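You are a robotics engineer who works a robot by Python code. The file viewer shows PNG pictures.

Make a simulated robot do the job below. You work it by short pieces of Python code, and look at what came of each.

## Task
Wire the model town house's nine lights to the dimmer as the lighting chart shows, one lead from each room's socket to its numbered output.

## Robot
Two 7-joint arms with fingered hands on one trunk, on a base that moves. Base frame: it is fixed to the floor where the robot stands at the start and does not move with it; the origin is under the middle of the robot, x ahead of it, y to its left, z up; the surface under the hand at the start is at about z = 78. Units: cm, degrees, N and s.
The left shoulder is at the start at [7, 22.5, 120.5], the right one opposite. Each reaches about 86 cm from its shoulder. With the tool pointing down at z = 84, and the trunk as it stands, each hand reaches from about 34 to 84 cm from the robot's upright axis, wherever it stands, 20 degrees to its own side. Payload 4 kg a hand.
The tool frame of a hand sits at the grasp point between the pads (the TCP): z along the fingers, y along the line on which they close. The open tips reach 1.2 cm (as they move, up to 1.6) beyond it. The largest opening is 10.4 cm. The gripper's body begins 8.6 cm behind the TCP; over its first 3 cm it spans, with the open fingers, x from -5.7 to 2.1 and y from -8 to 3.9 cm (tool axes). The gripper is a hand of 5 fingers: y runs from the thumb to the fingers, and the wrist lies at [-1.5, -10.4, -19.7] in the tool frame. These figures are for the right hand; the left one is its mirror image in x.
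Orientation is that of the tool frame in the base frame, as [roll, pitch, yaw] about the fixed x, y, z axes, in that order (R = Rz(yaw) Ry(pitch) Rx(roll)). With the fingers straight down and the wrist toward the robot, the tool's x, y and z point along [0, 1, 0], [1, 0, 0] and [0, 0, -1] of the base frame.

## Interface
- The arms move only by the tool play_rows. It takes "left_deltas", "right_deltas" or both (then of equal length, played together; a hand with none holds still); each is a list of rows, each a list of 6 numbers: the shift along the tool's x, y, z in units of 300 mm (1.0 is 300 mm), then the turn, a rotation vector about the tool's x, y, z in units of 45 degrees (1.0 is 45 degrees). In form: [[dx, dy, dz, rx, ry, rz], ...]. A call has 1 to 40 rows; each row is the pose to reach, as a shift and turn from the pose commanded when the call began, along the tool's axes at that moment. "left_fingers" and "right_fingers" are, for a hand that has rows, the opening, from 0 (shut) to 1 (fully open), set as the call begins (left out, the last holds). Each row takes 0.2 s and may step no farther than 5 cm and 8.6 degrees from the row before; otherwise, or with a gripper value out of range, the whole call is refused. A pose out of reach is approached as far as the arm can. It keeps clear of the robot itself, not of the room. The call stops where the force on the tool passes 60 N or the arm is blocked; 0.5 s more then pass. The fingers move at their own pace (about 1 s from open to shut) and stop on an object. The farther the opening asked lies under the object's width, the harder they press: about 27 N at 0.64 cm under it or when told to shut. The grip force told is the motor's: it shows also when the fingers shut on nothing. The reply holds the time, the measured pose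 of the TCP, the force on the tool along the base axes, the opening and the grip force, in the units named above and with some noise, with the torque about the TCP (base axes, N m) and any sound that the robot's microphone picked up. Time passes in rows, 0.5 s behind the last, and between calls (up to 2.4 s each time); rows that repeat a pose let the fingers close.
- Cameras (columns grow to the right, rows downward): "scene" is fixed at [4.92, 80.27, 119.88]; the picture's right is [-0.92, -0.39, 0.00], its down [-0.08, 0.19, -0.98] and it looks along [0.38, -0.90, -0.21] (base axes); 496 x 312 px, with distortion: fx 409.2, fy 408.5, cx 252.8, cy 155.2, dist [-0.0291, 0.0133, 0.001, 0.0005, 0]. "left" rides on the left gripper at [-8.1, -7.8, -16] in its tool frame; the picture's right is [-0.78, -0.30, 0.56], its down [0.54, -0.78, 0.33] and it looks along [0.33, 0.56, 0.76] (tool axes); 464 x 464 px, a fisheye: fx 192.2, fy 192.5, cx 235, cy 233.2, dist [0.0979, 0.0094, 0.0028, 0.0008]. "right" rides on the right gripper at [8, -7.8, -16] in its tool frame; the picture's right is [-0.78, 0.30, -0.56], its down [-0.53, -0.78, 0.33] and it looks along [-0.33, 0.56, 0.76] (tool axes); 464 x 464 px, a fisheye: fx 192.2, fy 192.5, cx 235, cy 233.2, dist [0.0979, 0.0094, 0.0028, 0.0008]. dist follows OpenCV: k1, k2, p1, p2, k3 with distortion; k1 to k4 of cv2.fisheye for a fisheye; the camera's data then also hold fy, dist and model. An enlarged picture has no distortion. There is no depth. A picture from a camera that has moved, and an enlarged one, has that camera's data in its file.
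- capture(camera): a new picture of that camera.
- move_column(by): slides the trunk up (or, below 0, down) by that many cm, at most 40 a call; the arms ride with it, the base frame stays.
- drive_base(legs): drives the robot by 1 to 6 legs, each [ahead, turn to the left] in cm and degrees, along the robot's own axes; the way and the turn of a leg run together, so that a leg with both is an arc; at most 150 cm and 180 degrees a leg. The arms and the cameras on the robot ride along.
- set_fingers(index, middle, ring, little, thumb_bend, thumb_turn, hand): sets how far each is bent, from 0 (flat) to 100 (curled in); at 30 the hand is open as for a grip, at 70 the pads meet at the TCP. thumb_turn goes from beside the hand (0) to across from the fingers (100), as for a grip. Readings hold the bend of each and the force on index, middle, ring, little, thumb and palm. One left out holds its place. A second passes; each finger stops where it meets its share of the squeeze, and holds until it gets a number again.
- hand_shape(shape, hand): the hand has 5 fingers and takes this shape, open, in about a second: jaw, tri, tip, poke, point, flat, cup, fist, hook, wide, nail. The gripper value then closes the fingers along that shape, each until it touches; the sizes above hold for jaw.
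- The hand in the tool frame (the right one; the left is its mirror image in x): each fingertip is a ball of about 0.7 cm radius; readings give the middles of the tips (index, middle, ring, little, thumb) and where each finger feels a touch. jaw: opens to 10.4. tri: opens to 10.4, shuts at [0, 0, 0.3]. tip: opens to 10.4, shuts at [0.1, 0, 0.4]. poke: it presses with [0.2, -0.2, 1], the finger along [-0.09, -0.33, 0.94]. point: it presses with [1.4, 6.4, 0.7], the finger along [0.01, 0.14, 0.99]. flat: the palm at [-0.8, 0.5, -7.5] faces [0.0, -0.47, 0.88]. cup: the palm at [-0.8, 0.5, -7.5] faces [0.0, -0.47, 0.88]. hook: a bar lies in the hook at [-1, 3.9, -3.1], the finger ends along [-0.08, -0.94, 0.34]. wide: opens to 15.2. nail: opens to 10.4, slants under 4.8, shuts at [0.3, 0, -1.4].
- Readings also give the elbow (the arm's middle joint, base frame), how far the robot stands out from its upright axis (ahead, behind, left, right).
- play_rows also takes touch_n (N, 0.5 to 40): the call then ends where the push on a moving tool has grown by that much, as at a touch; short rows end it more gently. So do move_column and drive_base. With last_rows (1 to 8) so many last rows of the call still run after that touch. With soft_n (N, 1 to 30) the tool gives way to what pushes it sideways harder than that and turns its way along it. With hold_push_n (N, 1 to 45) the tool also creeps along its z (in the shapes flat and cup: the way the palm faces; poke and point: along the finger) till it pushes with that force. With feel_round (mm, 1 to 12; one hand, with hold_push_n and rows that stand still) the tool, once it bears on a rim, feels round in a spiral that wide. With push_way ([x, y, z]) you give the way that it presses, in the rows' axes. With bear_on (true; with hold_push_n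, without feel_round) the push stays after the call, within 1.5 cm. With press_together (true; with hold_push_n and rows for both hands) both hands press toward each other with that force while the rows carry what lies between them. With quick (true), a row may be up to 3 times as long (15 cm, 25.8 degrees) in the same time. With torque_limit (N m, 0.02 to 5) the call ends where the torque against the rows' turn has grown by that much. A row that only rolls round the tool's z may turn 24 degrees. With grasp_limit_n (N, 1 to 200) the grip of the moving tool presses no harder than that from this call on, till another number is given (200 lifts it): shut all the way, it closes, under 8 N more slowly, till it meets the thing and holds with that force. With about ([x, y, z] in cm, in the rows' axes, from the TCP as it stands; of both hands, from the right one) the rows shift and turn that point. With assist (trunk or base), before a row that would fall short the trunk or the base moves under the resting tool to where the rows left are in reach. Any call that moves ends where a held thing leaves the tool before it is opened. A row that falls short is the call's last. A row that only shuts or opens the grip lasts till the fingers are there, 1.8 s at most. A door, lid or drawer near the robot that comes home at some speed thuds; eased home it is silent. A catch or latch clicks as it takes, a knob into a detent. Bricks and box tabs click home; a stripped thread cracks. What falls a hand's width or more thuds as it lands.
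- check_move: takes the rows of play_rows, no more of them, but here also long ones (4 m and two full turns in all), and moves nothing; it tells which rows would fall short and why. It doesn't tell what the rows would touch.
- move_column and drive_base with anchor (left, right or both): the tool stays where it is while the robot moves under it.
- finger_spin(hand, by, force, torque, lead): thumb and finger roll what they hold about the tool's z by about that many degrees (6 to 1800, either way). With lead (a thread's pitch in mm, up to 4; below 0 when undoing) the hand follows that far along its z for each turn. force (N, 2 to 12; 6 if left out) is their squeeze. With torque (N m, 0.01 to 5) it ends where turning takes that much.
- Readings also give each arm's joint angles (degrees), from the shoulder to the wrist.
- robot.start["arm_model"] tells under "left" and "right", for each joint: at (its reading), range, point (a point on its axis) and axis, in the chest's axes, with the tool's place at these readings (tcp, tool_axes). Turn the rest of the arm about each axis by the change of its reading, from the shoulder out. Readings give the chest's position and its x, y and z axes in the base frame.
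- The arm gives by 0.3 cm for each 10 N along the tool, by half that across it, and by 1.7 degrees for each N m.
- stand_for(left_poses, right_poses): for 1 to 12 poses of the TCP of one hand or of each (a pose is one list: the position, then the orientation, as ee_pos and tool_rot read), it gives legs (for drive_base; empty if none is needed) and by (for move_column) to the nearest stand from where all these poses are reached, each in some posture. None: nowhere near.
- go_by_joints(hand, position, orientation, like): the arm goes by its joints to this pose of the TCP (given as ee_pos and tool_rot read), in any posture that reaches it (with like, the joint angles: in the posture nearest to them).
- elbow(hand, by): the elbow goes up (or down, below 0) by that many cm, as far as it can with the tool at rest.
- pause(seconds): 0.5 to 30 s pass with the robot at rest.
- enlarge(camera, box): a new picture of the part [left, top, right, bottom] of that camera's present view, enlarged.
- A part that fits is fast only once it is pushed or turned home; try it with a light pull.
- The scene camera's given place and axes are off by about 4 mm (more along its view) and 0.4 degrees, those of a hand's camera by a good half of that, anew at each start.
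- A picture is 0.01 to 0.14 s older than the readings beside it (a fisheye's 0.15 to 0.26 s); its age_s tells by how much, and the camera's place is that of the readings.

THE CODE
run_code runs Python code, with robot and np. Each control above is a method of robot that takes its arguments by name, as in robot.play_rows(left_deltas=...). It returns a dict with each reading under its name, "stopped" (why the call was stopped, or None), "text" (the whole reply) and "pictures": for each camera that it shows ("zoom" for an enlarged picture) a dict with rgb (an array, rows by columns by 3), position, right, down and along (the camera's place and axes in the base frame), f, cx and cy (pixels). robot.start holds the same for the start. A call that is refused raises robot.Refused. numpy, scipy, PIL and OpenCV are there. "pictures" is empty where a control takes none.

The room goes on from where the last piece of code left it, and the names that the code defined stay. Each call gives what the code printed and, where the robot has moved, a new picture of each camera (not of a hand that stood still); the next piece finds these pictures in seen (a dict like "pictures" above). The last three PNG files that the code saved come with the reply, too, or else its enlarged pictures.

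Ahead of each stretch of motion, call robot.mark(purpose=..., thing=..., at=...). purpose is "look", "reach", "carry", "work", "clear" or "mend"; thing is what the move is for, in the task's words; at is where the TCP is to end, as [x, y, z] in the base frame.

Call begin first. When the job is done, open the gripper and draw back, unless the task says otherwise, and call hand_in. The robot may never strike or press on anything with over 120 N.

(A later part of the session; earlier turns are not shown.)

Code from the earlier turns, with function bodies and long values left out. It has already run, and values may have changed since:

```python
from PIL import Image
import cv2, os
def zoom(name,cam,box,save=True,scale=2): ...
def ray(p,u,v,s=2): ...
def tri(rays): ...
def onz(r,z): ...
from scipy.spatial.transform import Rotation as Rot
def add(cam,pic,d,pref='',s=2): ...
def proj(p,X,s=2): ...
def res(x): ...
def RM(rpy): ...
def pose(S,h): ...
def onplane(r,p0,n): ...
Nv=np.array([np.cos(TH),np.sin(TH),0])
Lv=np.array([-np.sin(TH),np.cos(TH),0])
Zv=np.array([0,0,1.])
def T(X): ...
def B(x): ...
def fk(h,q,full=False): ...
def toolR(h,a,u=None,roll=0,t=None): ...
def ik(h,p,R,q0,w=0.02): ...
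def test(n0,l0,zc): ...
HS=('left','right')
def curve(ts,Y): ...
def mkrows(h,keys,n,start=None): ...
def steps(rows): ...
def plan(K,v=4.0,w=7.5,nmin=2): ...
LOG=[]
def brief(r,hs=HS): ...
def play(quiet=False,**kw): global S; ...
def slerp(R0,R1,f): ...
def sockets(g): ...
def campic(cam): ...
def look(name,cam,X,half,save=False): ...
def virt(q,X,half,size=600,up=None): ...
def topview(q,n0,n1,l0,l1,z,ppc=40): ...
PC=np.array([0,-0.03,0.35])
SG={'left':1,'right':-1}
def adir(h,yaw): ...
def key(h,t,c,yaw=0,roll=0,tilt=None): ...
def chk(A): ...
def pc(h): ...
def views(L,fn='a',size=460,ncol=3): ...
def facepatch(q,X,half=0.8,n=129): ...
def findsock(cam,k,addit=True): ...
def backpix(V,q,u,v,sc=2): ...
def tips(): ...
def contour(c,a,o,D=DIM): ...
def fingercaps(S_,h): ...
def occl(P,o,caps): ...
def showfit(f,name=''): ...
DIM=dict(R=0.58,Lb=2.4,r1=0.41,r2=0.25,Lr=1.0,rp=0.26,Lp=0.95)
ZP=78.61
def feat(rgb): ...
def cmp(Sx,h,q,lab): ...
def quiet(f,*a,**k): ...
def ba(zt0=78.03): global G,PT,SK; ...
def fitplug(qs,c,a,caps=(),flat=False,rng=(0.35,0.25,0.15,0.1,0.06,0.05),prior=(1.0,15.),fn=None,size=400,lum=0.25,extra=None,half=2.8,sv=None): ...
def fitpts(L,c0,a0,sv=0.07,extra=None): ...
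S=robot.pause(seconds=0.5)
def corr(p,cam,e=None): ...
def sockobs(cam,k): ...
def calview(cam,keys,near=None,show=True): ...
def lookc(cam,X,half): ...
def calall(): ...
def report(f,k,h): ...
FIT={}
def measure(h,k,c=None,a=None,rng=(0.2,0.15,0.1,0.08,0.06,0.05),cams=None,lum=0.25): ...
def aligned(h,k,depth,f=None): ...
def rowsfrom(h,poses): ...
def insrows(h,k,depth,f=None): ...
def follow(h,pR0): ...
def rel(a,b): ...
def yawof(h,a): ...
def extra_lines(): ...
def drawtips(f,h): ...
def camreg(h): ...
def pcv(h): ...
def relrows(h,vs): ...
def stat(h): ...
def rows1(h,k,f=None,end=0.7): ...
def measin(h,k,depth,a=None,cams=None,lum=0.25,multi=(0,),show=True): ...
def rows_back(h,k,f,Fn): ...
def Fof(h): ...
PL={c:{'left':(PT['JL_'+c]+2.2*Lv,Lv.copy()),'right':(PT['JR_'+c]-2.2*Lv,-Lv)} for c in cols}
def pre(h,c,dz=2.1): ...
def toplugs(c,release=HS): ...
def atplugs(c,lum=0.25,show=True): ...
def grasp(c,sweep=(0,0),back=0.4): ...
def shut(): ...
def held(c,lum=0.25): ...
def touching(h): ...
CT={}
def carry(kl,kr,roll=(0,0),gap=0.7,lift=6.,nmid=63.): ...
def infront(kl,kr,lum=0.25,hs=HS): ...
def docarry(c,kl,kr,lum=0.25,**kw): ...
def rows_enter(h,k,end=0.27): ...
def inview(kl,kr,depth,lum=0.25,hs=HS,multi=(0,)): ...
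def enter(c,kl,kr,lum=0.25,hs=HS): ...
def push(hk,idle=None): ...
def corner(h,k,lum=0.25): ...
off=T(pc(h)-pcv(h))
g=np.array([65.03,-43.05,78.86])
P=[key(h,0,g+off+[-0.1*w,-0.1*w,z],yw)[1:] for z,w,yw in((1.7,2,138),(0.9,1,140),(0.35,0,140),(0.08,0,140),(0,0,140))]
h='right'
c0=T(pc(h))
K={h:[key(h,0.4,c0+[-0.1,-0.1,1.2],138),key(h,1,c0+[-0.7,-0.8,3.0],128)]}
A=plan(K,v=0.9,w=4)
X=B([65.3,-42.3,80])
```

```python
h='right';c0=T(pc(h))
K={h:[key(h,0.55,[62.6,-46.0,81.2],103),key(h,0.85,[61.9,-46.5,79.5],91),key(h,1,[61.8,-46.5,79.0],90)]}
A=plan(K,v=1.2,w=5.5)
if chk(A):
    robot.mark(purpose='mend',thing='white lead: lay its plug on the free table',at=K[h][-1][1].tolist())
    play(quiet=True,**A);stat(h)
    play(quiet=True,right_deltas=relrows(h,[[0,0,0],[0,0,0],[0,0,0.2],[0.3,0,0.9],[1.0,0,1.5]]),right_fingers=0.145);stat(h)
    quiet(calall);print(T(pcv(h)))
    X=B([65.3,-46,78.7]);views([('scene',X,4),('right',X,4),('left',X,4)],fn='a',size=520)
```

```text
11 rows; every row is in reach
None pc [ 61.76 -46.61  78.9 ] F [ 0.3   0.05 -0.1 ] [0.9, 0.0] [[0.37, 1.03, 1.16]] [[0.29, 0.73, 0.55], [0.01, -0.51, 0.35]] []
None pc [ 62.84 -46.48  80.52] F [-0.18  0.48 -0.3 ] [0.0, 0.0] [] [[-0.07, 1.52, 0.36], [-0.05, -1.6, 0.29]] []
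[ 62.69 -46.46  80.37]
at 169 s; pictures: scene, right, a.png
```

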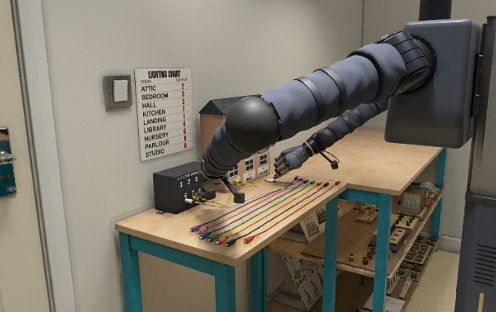

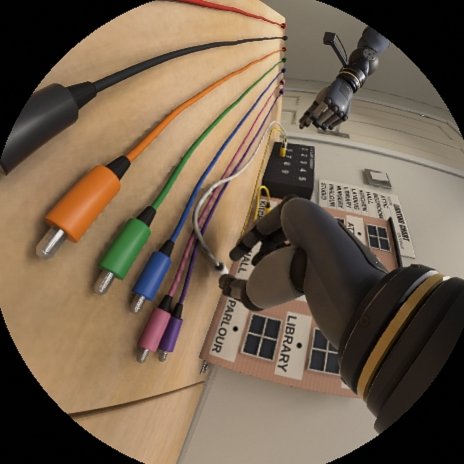

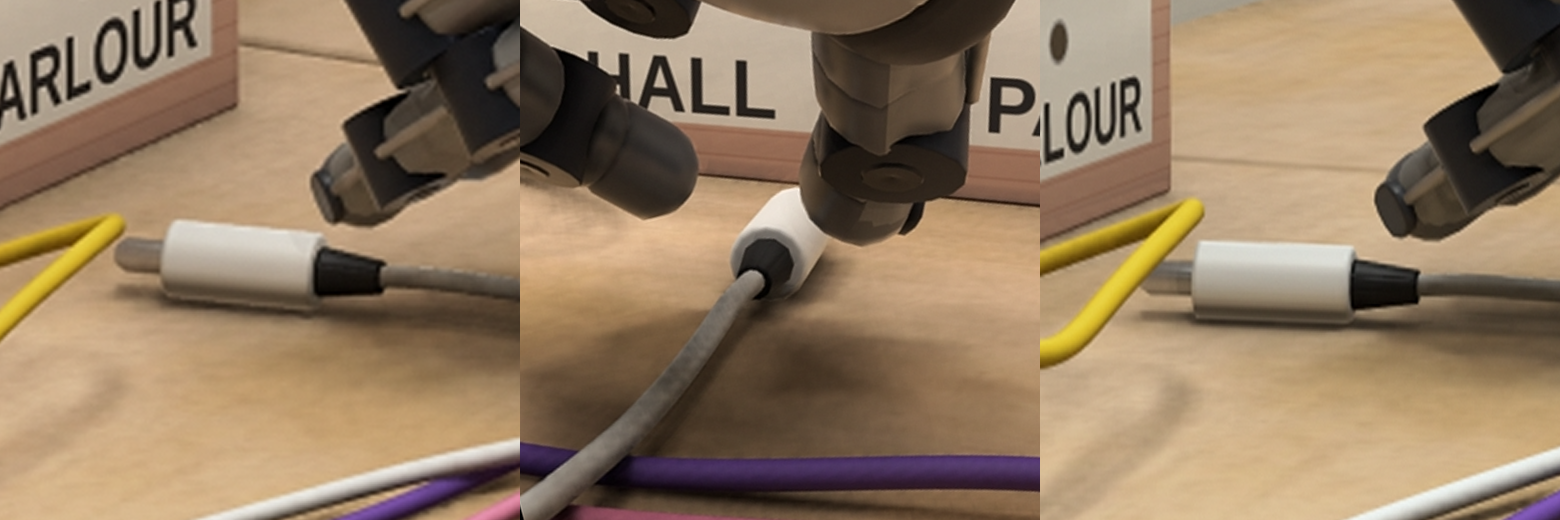

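```python
X=B([65.3,-46.3,78.61]);caps=fingercaps(S,'right')
qs=[lookc('right',X,5),lookc('scene',X,5),lookc('left',X,5)]
f=fitplug(qs,X,adir('right',88),caps=caps,size=420,lum=0.6,flat=True,rng=(0.4,0.3,0.2,0.15,0.1,0.08,0.06),prior=(1.0,15.))
showfit(f);print(yawof('right',f['a']),f['sh']);Image.fromarray(np.hstack(f['ims'])).save('a.png')
for r in LOG:
    for h in HS:
        if h+'_ee_pos' not in r:continue
        p,R=pose(r,h);z=(p+R@PC)[2]
        if z<79.3:
            ft=np.array(r[h+'_fingertips'])[[0,4]];tc=r.get(h+'_touch') or [None]*5
            print(r['t'],h[0],'z %.2f'%z,'w',r[h+'_gripper_width'],'F',r[h+'_finger forces'][::4],'tipz',np.round([(p+R@x)[2] for x in ft],2),'touch',[np.round(np.array(tc[i])-ft[j],2).tolist() if tc[i] else None for j,i in enumerate((0,4))],'roll %.1f'%np.degrees(np.arcsin(R[2,1])))
```

```text
c [ 65.4  -45.72  78.61] az 12.4 el 0.1 sd [0.02 0.03 0.01 0.57 0.24] [41, 43, 43] 0.23
102.3525205125633 [-0.   -0.    0.   -0.03 -0.    0.01]
23.2 l z 78.91 w 2.94 F [0.8, 0.9] tipz [78.84 79.01] touch [[-0.23, 0.25, 0.9], [-0.44, -0.23, 0.93]] roll 0.0
23.2 r z 78.76 w 4.69 F [0.4, 0.5] tipz [78.77 78.82] touch [[0.32, 0.38, 0.75], [0.37, -0.37, 0.85]] roll 0.1
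25.1 l z 78.94 w 3.1 F [0.0, 1.1] tipz [78.87 79.05] touch [None, [-0.42, -0.34, 0.96]] roll 0.0
25.1 r z 78.88 w 2.15 F [0.1, 0.0] tipz [78.85 78.87] touch [None, None] roll -0.3
26.2 l z 78.93 w 0.29 F [3.6, 1.4] tipz [78.74 78.86] touch [[-0.09, -0.04, 0.36], [0.0, 0.67, 0.24]] roll 0.2
26.2 r z 79.08 w 0.58 F [15.8, 15.5] tipz [78.95 79.  ] touch [[0.02, -0.48, -0.02], [-0.03, 0.45, 0.05]] roll -0.1
27.9 l z 78.97 w 0.23 F [19.8, 19.0] tipz [78.78 79.13] touch [[-0.04, -0.35, 0.02], [-0.17, 0.5, 0.22]] roll -0.2
27.9 r z 78.93 w 0.01 F [0.0, 0.0] tipz [79.01 79.8 ] touch [None, None] roll -0.1
41.3 r z 79.07 w 1.47 F [0.1, 0.5] tipz [79.   79.09] touch [None, [0.72, 0.02, -0.25]] roll 0.1
42.6 r z 78.86 w 1.51 F [0.2, 0.2] tipz [78.79 78.88] touch [None, None] roll 0.1
43.7 r z 78.88 w 0.87 F [7.6, 6.3] tipz [78.77 78.93] touch [[0.07, -0.4, 0.21], [0.25, 0.58, 0.12]] roll 0.1
45.5 l z 79.06 w 0.58 F [4.8, 4.7] tipz [78.91 79.09] touch [[0.0, -0.28, 0.05], [-0.16, 0.62, 0.04]] roll 0.3
45.5 r z 78.88 w 0.69 F [4.6, 5.0] tipz [78.77 78.93] touch [[0.06, -0.51, 0.12], [0.18, 0.57, 0.07]] roll 0.2
47.9 l z 78.88 w 1.46 F [0.8, 0.4] tipz [78.82 78.96] touch [[-0.24, 0.18, 0.82], [-0.31, -0.25, 1.09]] roll 0.1
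47.9 r z 78.94 w 0.83 F [3.6, 3.4] tipz [78.83 78.97] touch [[0.09, -0.56, 0.26], [0.24, 0.64, 0.06]] roll 0.2
49.0 l z 78.92 w 0.66 F [9.5, 7.3] tipz [78.76 78.97] touch [[-0.08, -0.41, 0.22], [-0.08, 0.49, 0.05]] roll 0.1
49.0 r z 78.95 w 0.83 F [3.4, 3.3] tipz [78.84 78.98] touch [[0.02, -0.6, 0.14], [0.21, 0.61, 0.12]] roll 0.2
64.2 l z 78.81 w 1.12 F [0.8, 0.1] tipz [78.81 78.86] touch [[-0.25, 0.16, 0.97], None] roll 0.0
66.6 l z 78.83 w 0.0 F [6.0, 4.6] tipz [78.61 78.74] touch [[0.01, -0.36, 0.44], [-0.11, 0.39, 0.27]] roll 0.1
67.7 l z 78.85 w 1.78 F [0.1, 0.0] tipz [78.77 78.86] touch [None, None] roll -0.1
69.8 l z 78.90 w 1.51 F [1.3, 0.1] tipz [78.85 78.89] touch [[-0.36, 0.23, 0.87], None] roll -0.0
71.3 l z 78.93 w 0.46 F [7.2, 4.6] tipz [78.7  78.93] touch [[-0.02, -0.31, 0.3], [-0.15, 0.48, 0.1]] roll -0.0
109.2 r z 79.03 w 1.37 F [1.9, 0.4] tipz [78.91 79.1 ] touch [[0.2, 0.13, 0.77], [0.32, -0.39, 0.91]] roll -0.0
110.5 r z 79.07 w 0.51 F [8.2, 4.8] tipz [78.95 79.09] touch [[0.14, -0.09, 0.27], [0.07, 0.55, 0.07]] roll 0.1
124.1 l z 79.12 w 1.46 F [0.1, 0.0] tipz [79.1  79.16] touch [None, None] roll -0.0
124.1 r z 78.83 w 1.75 F [0.9, 0.0] tipz [78.72 78.89] touch [[0.21, 0.14, 0.83], None] roll 0.3
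125.9 l z 79.16 w 0.41 F [4.9, 4.6] tipz [79.03 79.22] touch [[-0.17, -0.48, -0.06], [-0.26, 0.53, 0.28]] roll -0.0
125.9 r z 78.75 w 0.73 F [6.6, 4.4] tipz [78.55 78.81] touch [[0.01, -0.37, 0.21], [0.17, 0.56, 0.12]] roll 0.3
127.6 l z 78.93 w 1.38 F [0.1, 0.5] tipz [78.89 79.  ] touch [None, [-0.37, -0.32, 0.96]] roll -0.0
127.6 r z 78.75 w 0.73 F [6.5, 4.5] tipz [78.55 78.81] touch [[0.02, -0.32, 0.15], [0.17, 0.52, 0.09]] roll 0.3
129.3 l z 78.96 w 0.49 F [7.0, 4.9] tipz [78.74 79.02] touch [[-0.15, -0.33, 0.26], [-0.2, 0.45, 0.09]] roll 0.1
129.3 r z 78.75 w 0.73 F [6.4, 4.4] tipz [78.55 78.81] touch [[0.01, -0.28, 0.27], [0.17, 0.52, 0.12]] roll 0.3
154.9 r z 78.77 w 1.6 F [2.5, 0.0] tipz [78.66 78.89] touch [[0.34, 0.19, 0.85], None] roll -1.9
156.9 r z 78.94 w 1.48 F [0.3, 0.1] tipz [78.89 79.06] touch [None, None] roll -1.9
160.9 r z 78.95 w 1.17 F [0.0, 0.1] tipz [78.85 78.94] touch [None, None] roll 0.1
162.2 r z 78.80 w 0.03 F [3.1, 0.1] tipz [78.65 78.77] touch [[0.33, 0.4, 0.81], None] roll 0.1
166.6 r z 78.90 w 0.03 F [0.9, 0.0] tipz [78.56 78.89] touch [[0.08, 0.3, 0.61], None] roll 0.3
at 169 s; pictures: a.png
```

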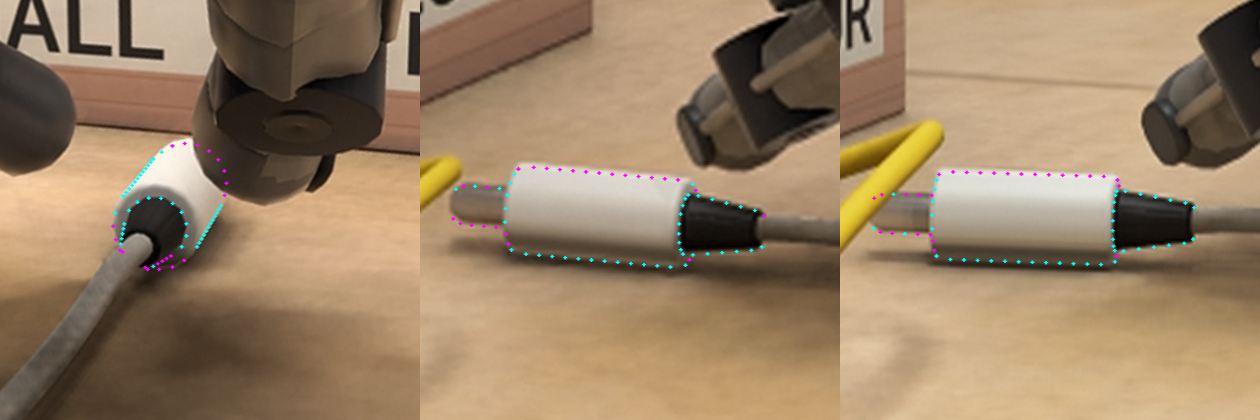

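```python
TILT=55.
PL['white']['right']=(f['c'],f['a'])
def grasp(c,sweep=(0,0),back=0.4,hs=HS,z=78.82):
    kw={}
    for h,sw in zip(HS,sweep):
        if h not in hs:continue
        X,a=PL[c][h];a=a.copy();a[2]=0;a/=np.linalg.norm(a);p0,R0=pose(S,h);c0=pcv(h);off=c0-pc(h)
        R1=toolR(h,a);yv=R1[:,1];g=X-back*a;g[2]=z
        if sw:pts=[g+yv*0.25+Zv*1.5,g+yv*0.25+Zv*0.8,g+yv*0.27+Zv*0.38,g+yv*(0.27+sw*0.5)+Zv*0.14,g+yv*(0.27+sw)]
        else:pts=[g+yv*0.08+Zv*z_ for z_ in(1.6,0.95,0.45,0.12,0)]
        pts[0]=0.3*c0+0.7*pts[0]
        P=[(x-off-R@PC,R) for x,R in zip(pts,[slerp(R0,R1,0.7)]+[R1]*4)]
        if np.degrees(Rot.from_matrix(R0.T@R1).magnitude())>11:P=[(0.5*(p0+P[0][0]),slerp(R0,R1,0.35))]+P
        kw[h+'_deltas']=rowsfrom(h,P)
    n=max(len(v) for v in kw.values())
    for k in kw:kw[k]=[[x*0.5 for x in kw[k][0]]]*(n-len(kw[k]))+kw[k]
    play(quiet=True,**kw)
    for h in hs:stat(h)
def astride(c,lum=0.25,hs=HS):
    """where the plug lies between the open tips"""
    quiet(calall);caps=fingercaps(S,'left')+fingercaps(S,'right');ims=[]
    for h in hs:
        X,a=PL[c][h];qs=[lookc(h,X,3.8),lookc('scene',X,4.5)]
        f=fitplug(qs,X,a,caps=caps,flat=True,size=330,lum=lum,prior=(0.3,5.),rng=(0.25,0.15,0.1,0.08,0.06));FIT[h]=f
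        pv=pcv(h);R=pose(S,h)[1];d=f['c']-pv;f['pv']=pv
        print(h,'pinch z %.2f ahead %.2f side %.2f'%(pv[2],d@f['a'],d@R[:,1]),'moved',T(f['c']-X),f['n'],'touch',touching(h));ims+=f['ims']
    Image.fromarray(np.hstack(ims)).save('a.png')
robot.mark(purpose='reach',thing='white lead: its free plug',at=(f['c']-0.4*f['a']).tolist())
grasp('white',hs=('right',));astride('white',0.6,('right',))
```

```text
None pc [ 65.21 -45.87  78.96] F [-0.05  0.3  -0.8 ] [0.0, 0.0] [] [[-0.07, 1.52, 0.36], [-0.05, -1.6, 0.29]] []
right pinch z 79.02 ahead 0.18 side -0.03 moved [ 0.02  0.01 -0.  ] [36, 8] touch False
at 170 s; pictures: scene, right, a.png
```

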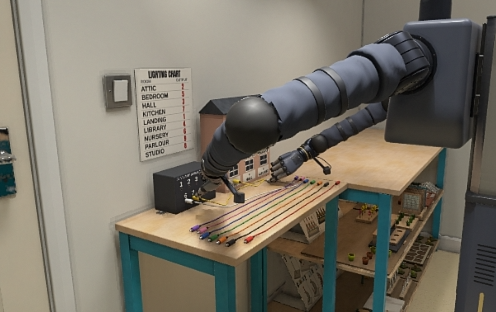

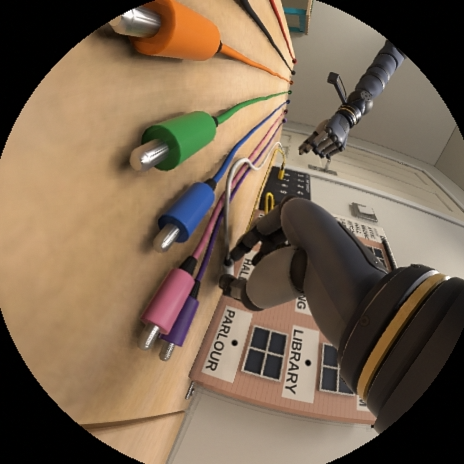

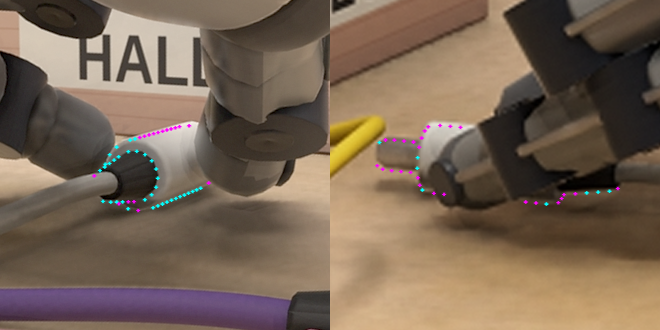

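```python
def settle(hs=HS,back=0.4,z=78.77):
    kw={}
    for h in hs:
        f=FIT[h];d=f['c']-back*f['a']-f['pv'];al=(d@f['a'])*f['a']
        dz=0 if touching(h) else min(0,z-f['pv'][2])
        v=T(al*(abs(d@f['a'])>0.12)+Zv*dz)
        if np.linalg.norm(v)>0.03:kw[h+'_deltas']=relrows(h,[v*0.8,v])
    if kw:
        play(quiet=True,**kw)
        for h in hs:stat(h)
settle(('right',));quiet(calall);print(T(pcv('right')),touching('right'))
```

```text
None pc [ 65.03 -45.78  78.72] F [-0.1  -0.62 -0.1 ] [1.0, 0.9] [[0.14, 0.52, 0.28], [0.06, -0.68, 0.28]] [[0.04, 1.05, 0.25], [0.01, -1.26, 0.23]] []
[ 65.09 -45.76  78.8 ] True
at 171 s; pictures: scene, 3525_zoom.png, 3526_zoom.png, 3527_zoom.png
```

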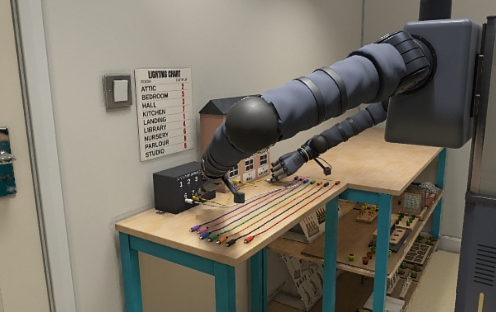

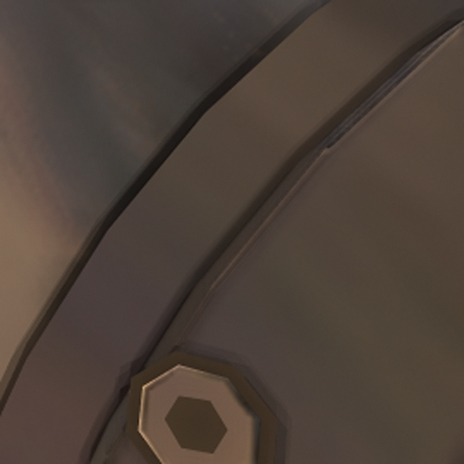

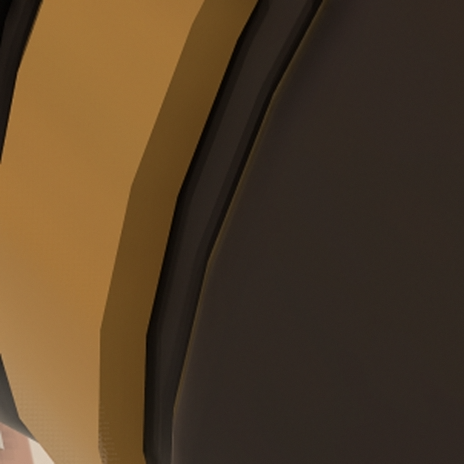

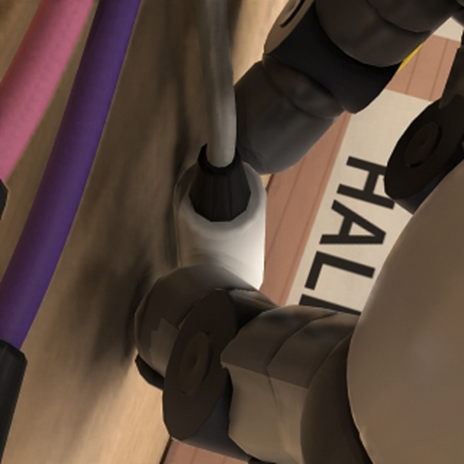

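```python
def shut(hs=HS,n=3):
    kw={}
    for h in hs:kw[h+'_deltas']=[[0]*6]*n;kw[h+'_fingers']=0
    play(quiet=True,**kw,grasp_limit_n=5)
    for h in hs:stat(h)
def held(c,lum=0.25,hs=HS):
    quiet(calall);caps=fingercaps(S,'left')+fingercaps(S,'right');ims=[]
    for h in hs:
        R=pose(S,h)[1];a=R[:,2].copy();a[2]=0;a/=np.linalg.norm(a);pv=pcv(h);X=pv+0.4*a;X[2]=ZP
        f=fitplug([lookc(h,X,3.8),lookc('scene',X,4.5)],X,a,caps=caps,flat=True,size=330,lum=lum,prior=(0.4,5.),rng=(0.25,0.15,0.1,0.08,0.06));FIT[h]=f
        d=f['c']-pv;print(h,'ahead %.2f side %.2f up %.2f'%(d@a,d@R[:,1],d[2]),'yaw diff %.1f'%(yawof(h,f['a'])-yawof(h,a)),f['n']);ims+=f['ims']
    Image.fromarray(np.hstack(ims)).save('a.png')
shut(('right',));held('white',0.6,('right',))
```

```text
None pc [ 65.02 -45.78  78.74] F [-0.07 -0.15  0.52] [2.4, 1.7] [[0.22, 0.74, 0.64], [0.06, -0.57, 0.4]] [[0.09, 1.14, 0.34], [0.01, -1.26, 0.23]] []
right ahead 0.39 side -0.05 up -0.21 yaw diff -3.1 [29, 23]
at 172 s; pictures: scene, right, a.png
```

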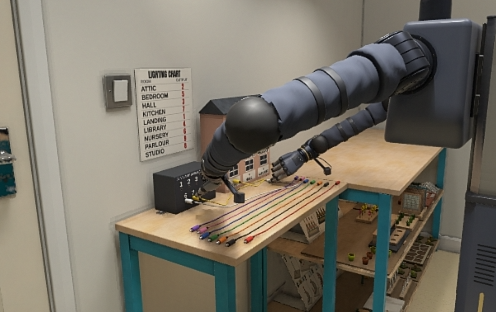

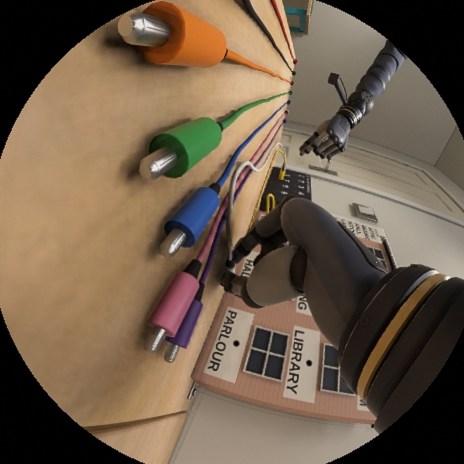

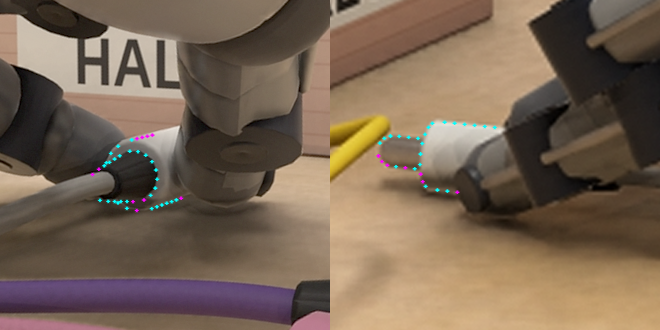

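```python
h='right';k='NURSERY'
c0=T(pc(h));R0=pose(S,h)[1];f=FIT[h];ct=R0.T@(f['c']-pcv(h));CT[h]=(ct,R0.T@f['a'])
R1=toolR(h,adir(h,92));e=T(SK[k]-(2.15+0.55)*Nv-R1@ct)+T(pc(h)-pcv(h))
K={h:[key(h,0.2,c0+[-0.2,0.4,3.2],101),key(h,0.55,[65,-38.5,87.8],96),key(h,0.85,[e[0]-1.6,e[1]-0.9,e[2]+0.1],92),key(h,1,e,92)]}
A=plan(K,v=2.6,w=7)
if chk(A):
    robot.mark(purpose='carry',thing='white lead to the Nursery socket',at=K[h][-1][1].tolist())
    play(quiet=True,**A,right_fingers=0,grasp_limit_n=8);stat(h)
    infront('D6',k,0.6,('right',))
```

```text
12 rows; every row is in reach
None pc [ 68.22 -30.9   89.82] F [ 0.21 -0.07 -0.2 ] [6.2, 6.2] [[0.13, 0.5, 0.52], [0.1, -0.65, 0.32]] [[0.07, 0.94, 0.4], [-0.01, -1.25, 0.29]] []
right NURSERY tip->socket [0.69, -0.15, 0.52] az 2.9 el -2.8 c-pinch [0.4, 0.01, -0.41] sd [0.03 0.04 0.02 1.17 0.44] [31, 23, 9] sh [ 0.    0.01  0.01 -0.02 -0.01  0.01]
    ahead 0.42 up -0.34 {'scene': 0.035, 'left': 0.025, 'right': 0.025}
at 175 s; pictures: scene, right, a.png
```

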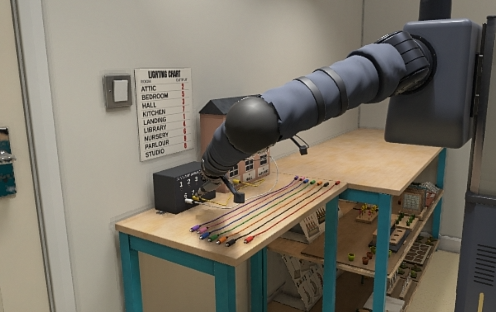

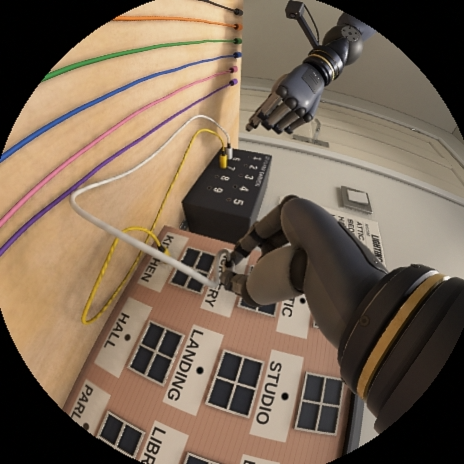

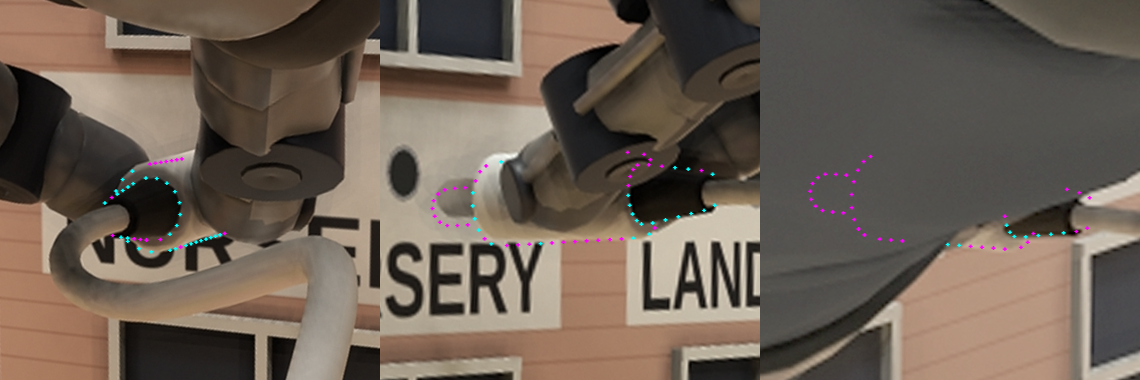

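```python
f0=FIT['right'];qs=f0['qs'][:2];caps=fingercaps(S,'right')
f=fitplug(qs,f0['c']+Zv*0.09,Nv+0.05*Lv,caps=caps,rng=(0.12,0.1,0.08,0.06,0.05),size=640,half=2.6,lum=0.9,prior=(0.6,6.));f['qs']=qs;FIT['right']=f;report(f,'NURSERY','right')
print(T(f['c']-pcv('right')))
Image.fromarray(np.hstack(f['ims'])).save('a.png')
```

```text
right NURSERY tip->socket [0.7, -0.16, 0.52] az 3.2 el -2.8 c-pinch [0.39, 0.02, -0.41] sd [0.03 0.03 0.02 1.12 0.43] [36, 23] sh [-0.    0.01  0.   -0.01]
[ 0.4   0.02 -0.36]
at 175 s; pictures: a.png
```

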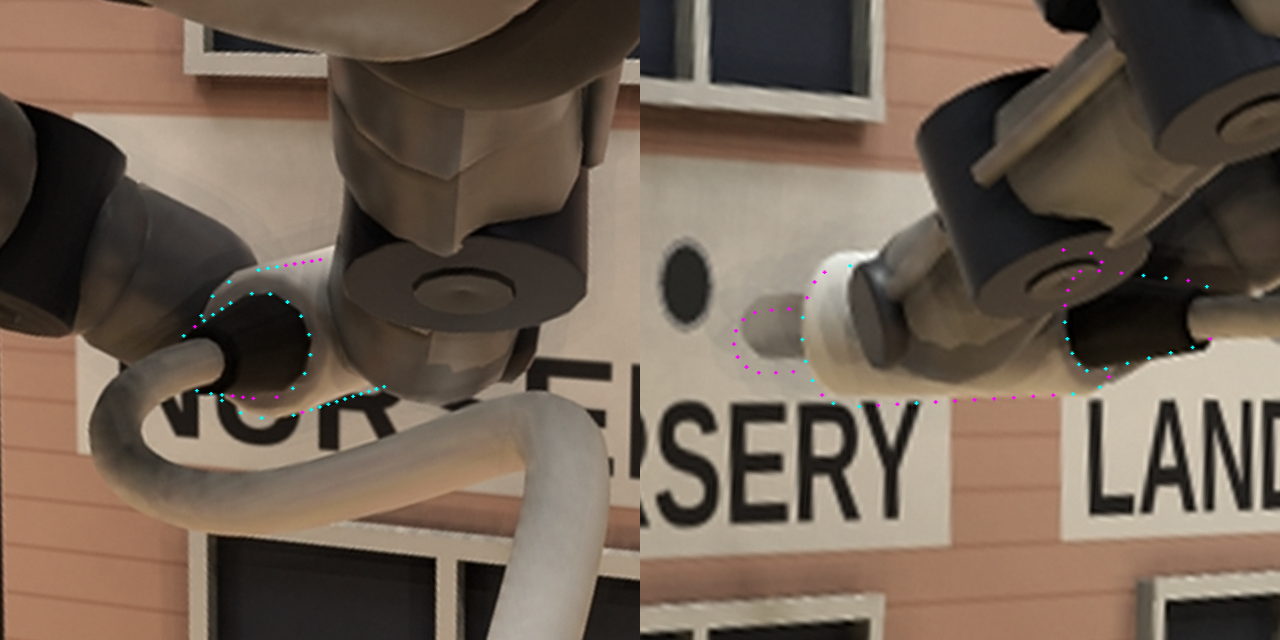

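```python
V=f['Vs']
def drawfit(g,Vs,fn='a'):
    ims=[]
    for V in Vs:
        im=V['rgb'].copy();P=contour(g['c'],g['a'],V['position'],DIM)[0]
        if im.mean()<80:im=(255*(im/255.)**0.65).astype(np.uint8)
        for u in proj(V,P,1):cv2.circle(im,(int(u[0]*8),int(u[1]*8)),10,(0,255,255),-1,cv2.LINE_AA,3)
        ims.append(im)
    Image.fromarray(np.hstack(ims)).save(fn+'.png')
g=fitpts([(V[1],2.15,100,326),(V[1],1.2,208,323),(V[1],-2.2,558,319),(V[0],-2.2,212,362),(V[0],-1.2,258,343)],f['c'],f['a'],sv=0.03)
report(g,'NURSERY','right');print(T(g['c']-pcv('right')));drawfit(g,V)
```

```text
right NURSERY tip->socket [0.7, -0.08, 0.35] az 2.4 el -0.2 c-pinch [0.39, -0.03, -0.34] sd [0.04 0.04 0.02 0.75 0.41] 5 sh [ 0.    0.   -0.01 -0.  ]
[ 0.4  -0.02 -0.29]
at 175 s; pictures: a.png
```

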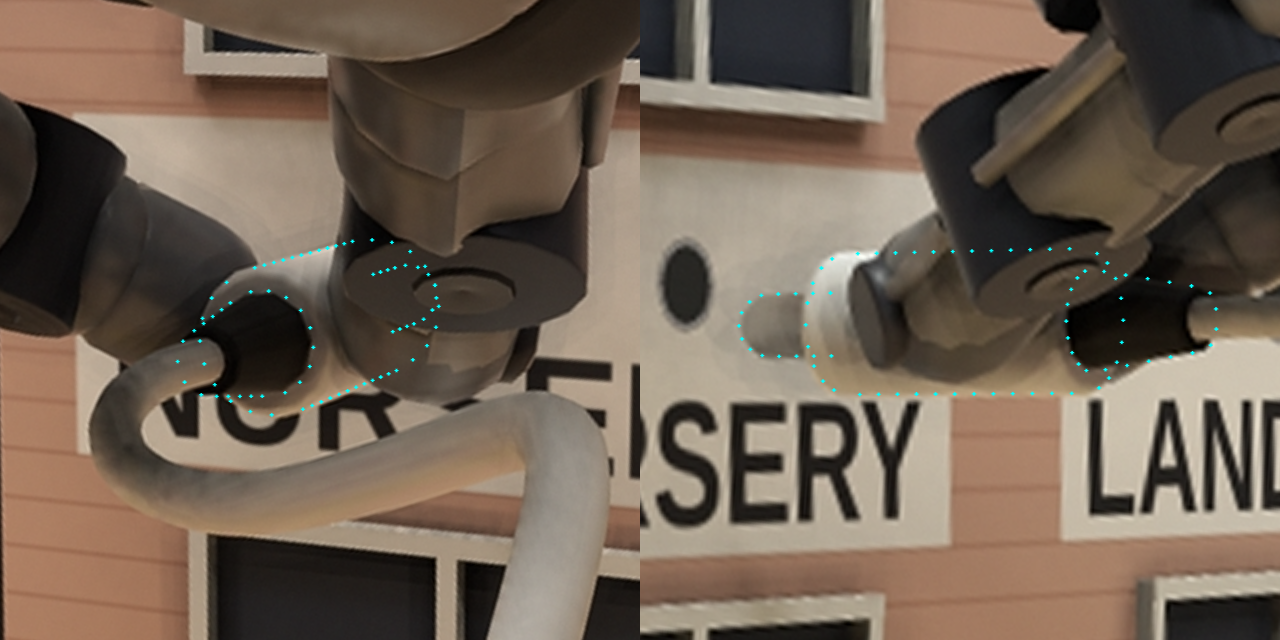

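```python
FIT['right']=g
def near(hk,gap=0.25,low=0.04):
    kw={};PR={}
    for h,k in hk.items():
        p0,R0=pose(S,h);PR[h]=(p0,R0);p1,R1=aligned(h,k,-gap);p1=p1-Zv*low
        kw[h+'_deltas']=rowsfrom(h,[(0.45*p0+0.55*p1,slerp(R0,R1,0.6)),(p1,R1),(p1,R1)])
    play(quiet=True,**kw)
    for h in hk:stat(h)
    return PR
robot.mark(purpose='work',thing='white lead into the Nursery socket',at=aligned('right','NURSERY',0.95)[0].tolist())
PR=near({'right':'NURSERY'})
quiet(calall);c,a=follow('right',PR['right'])
qs=[lookc(cam,c,3.6) for cam in('right','left')]
f=fitplug(qs,c,a,caps=fingercaps(S,'right'),rng=(0.12,0.1,0.08,0.06,0.05),size=640,half=2.6,lum=0.9,prior=(0.6,6.));report(f,'NURSERY','right')
print(T(f['c']-pcv('right')));Image.fromarray(np.hstack(f['ims'])).save('a.png')
```

```text
None pc [ 68.67 -31.02  90.11] F [-0.51  0.02 -0.7 ] [6.3, 6.3] [[0.18, 0.48, 0.46], [0.12, -0.55, 0.39]] [[0.07, 0.94, 0.4], [-0.01, -1.25, 0.29]] []
right NURSERY tip->socket [0.17, 0.15, 0.0] az -1.4 el -0.8 c-pinch [0.46, -0.0, -0.26] sd [0.03 0.04 0.02 1.16 0.64] [31, 29] sh [-0.    0.01  0.   -0.01]
[ 0.42 -0.04 -0.32]
at 176 s; pictures: scene, right, a.png
```

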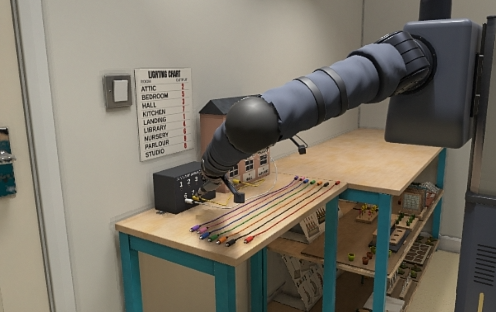

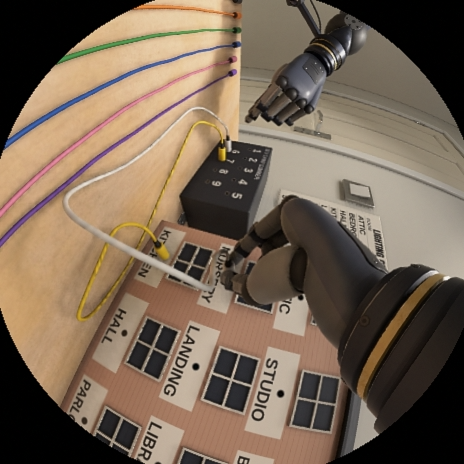

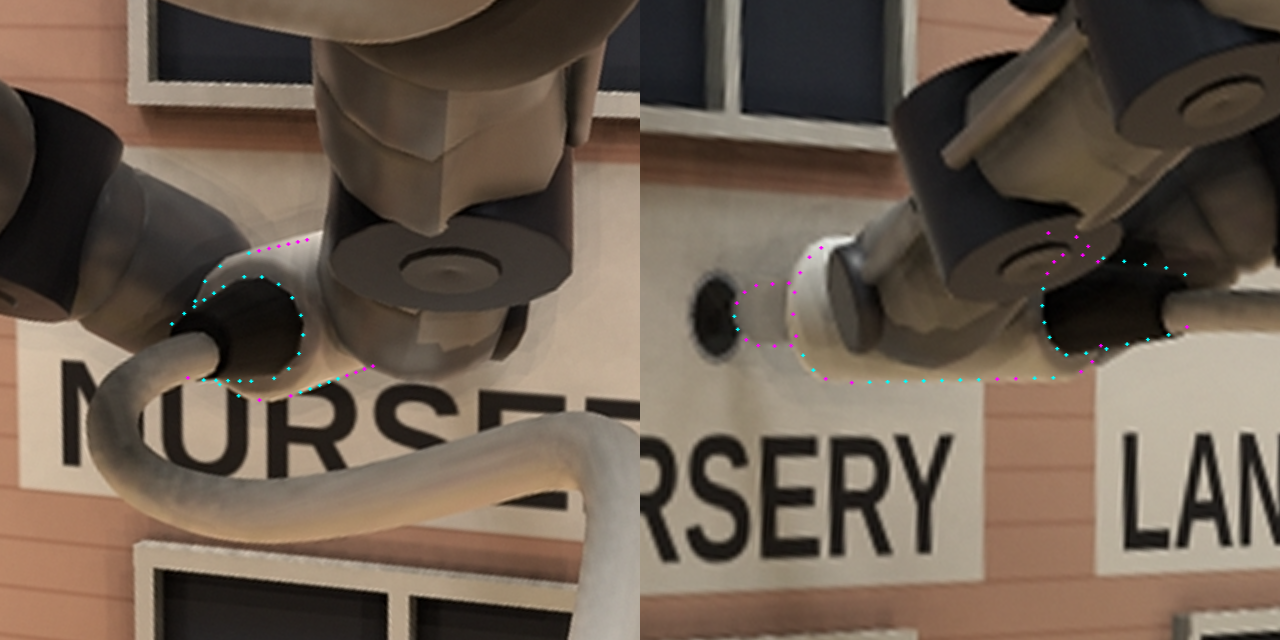

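```python
h='right';k='NURSERY'
vs=[[0.03,0.1,-0.01],[0.12,0.12,-0.02],[0.25,0.12,-0.02],[0.42,0.12,-0.02],[0.62,0.12,-0.02],[0.82,0.12,-0.02],[1.0,0.12,-0.02]]
play(quiet=True,right_deltas=relrows(h,vs),grasp_limit_n=12);stat(h)
def rehand(h,k,depth,lum=0.25,cams=None,multi=(0,),size=480):
    quiet(calall);cams=cams or [h,'right' if h=='left' else 'left']
    f=measin(h,k,depth,lum=lum,cams=cams,multi=multi);R=pose(S,h)[1];u=np.cross(R[:,1],f['a'])*SG[h];d=f['c']-pcv(h);f['ahead']=d@f['a'];f['up']=d@u
    print('    ahead %.2f up %.2f'%(f['ahead'],f['up']));return f
f=rehand(h,k,0.42,0.9);Image.fromarray(np.hstack(f['ims'])).resize((1280,640),Image.LANCZOS).save('a.png')
```

```text
None pc [ 69.38 -30.91  90.09] F [-4.9  -0.41  0.9 ] [10.7, 10.9] [[0.22, 0.5, 0.54], [0.31, -0.63, 0.5]] [[0.08, 0.89, 0.47], [0.11, -1.04, 0.31]] []
right NURSERY tip->socket [-0.35, 0.0, 0.0] az -3.2 el 1.3 c-pinch [0.27, 0.1, -0.32] sd [0.03 0.02 0.02 0.58 0.41] [31, 38] sh [-0.01  0.01 -0.   -0.  ]
    ahead 0.23 up -0.45
at 178 s; pictures: scene, right, a.png
```

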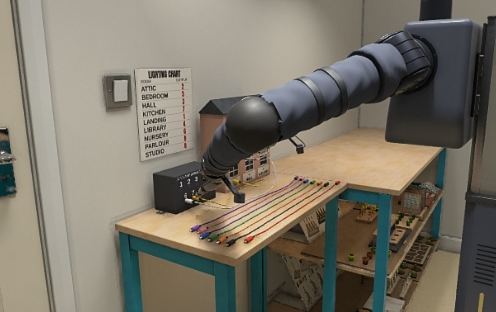

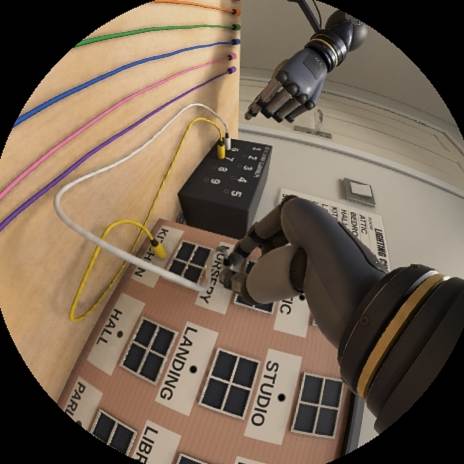

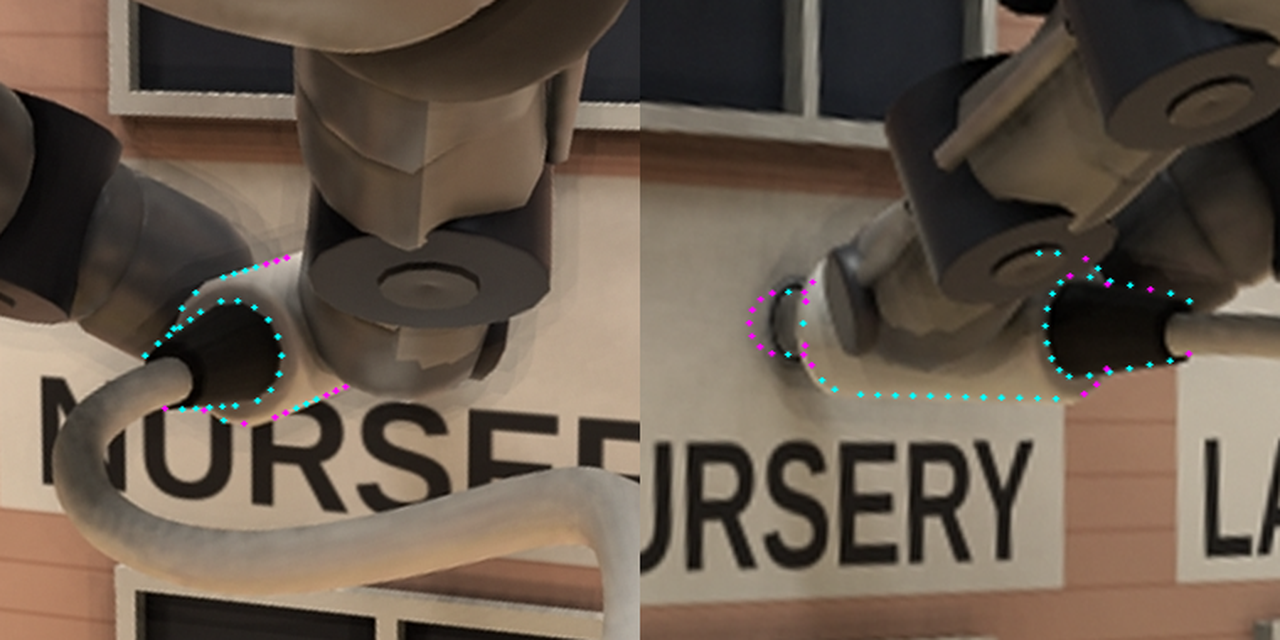

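```python
vs=[[0.1,-0.02,-0.05],[0.24,-0.03,-0.08]]
play(quiet=True,right_deltas=relrows(h,vs));stat(h)
f=rehand(h,k,0.45,0.9);Image.fromarray(np.hstack(f['ims'])).resize((1280,640),Image.LANCZOS).save('a.png')
```

```text
None pc [ 69.49 -30.64  90.14] F [-7.74 -0.98  0.  ] [11.4, 13.3] [[0.18, 0.55, 0.43], [0.34, -0.56, 0.38]] [[0.08, 0.89, 0.47], [0.11, -1.04, 0.31]] []
right NURSERY tip->socket [-0.35, 0.01, -0.01] az -3.4 el 2.6 c-pinch [0.17, -0.16, -0.41] sd [0.03 0.02 0.02 0.57 0.4 ] [36, 39] sh [-0.    0.01  0.   -0.01]
    ahead 0.21 up -0.45
at 178 s; pictures: scene, a.png
```

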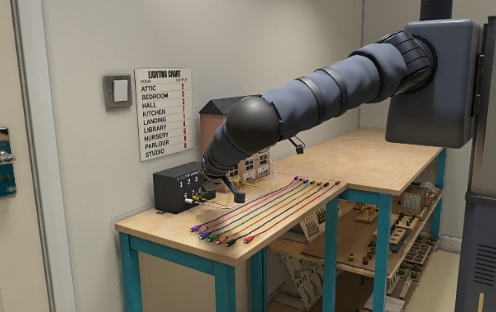

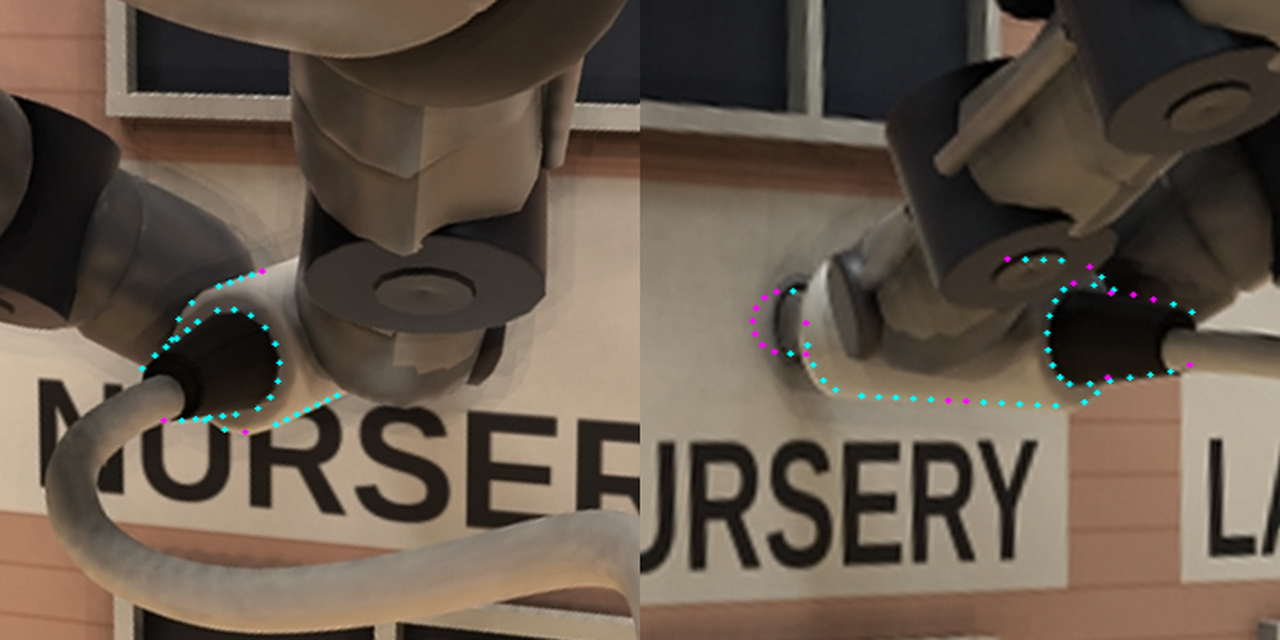

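```python
vs=[[0.05,-0.05,0],[0.16,-0.09,-0.01],[0.3,-0.1,-0.02]]
play(quiet=True,right_deltas=relrows(h,vs),grasp_limit_n=15);stat(h)
f=rehand(h,k,0.5,0.9,multi=(0,0.4));Image.fromarray(np.hstack(f['ims'])).resize((1280,640),Image.LANCZOS).save('a.png')
```

```text
None pc [ 70.12 -30.77  90.38] F [-1.59  0.44  4.1 ] [0.0, 0.1] [] [[0.2, 0.51, 0.34], [-0.29, -0.46, 0.15]] []
right NURSERY tip->socket [-0.93, -0.08, 0.06] az 7.5 el -2.9 c-pinch [0.13, -0.34, -0.51] sd [0.04 0.02 0.02 0.81 0.49] [14, 12] sh [ 0.01  0.04 -0.   -0.03]
    ahead 0.15 up -0.50
at 179 s; pictures: scene, right, a.png
```

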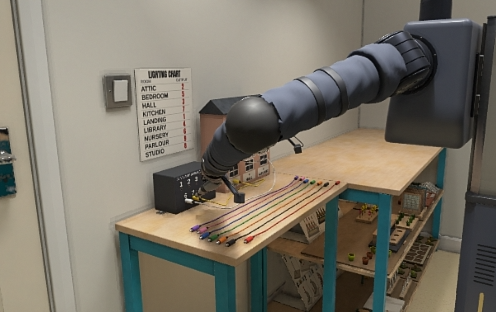

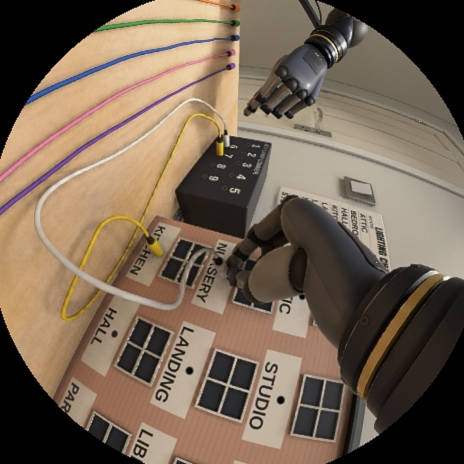

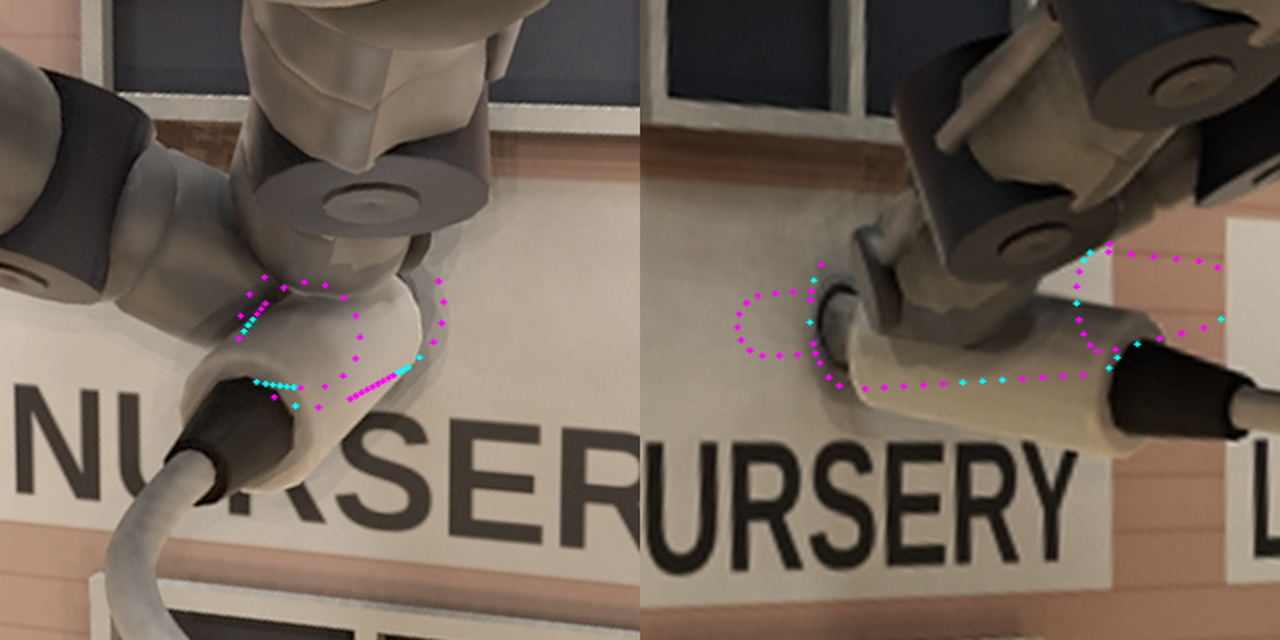

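```python
quiet(calall)
X=B([67,-33,84])
views([('scene',X,12),('right',X,12),('left',X,12)],fn='a',size=560)
```

```text
at 179 s; pictures: a.png
```

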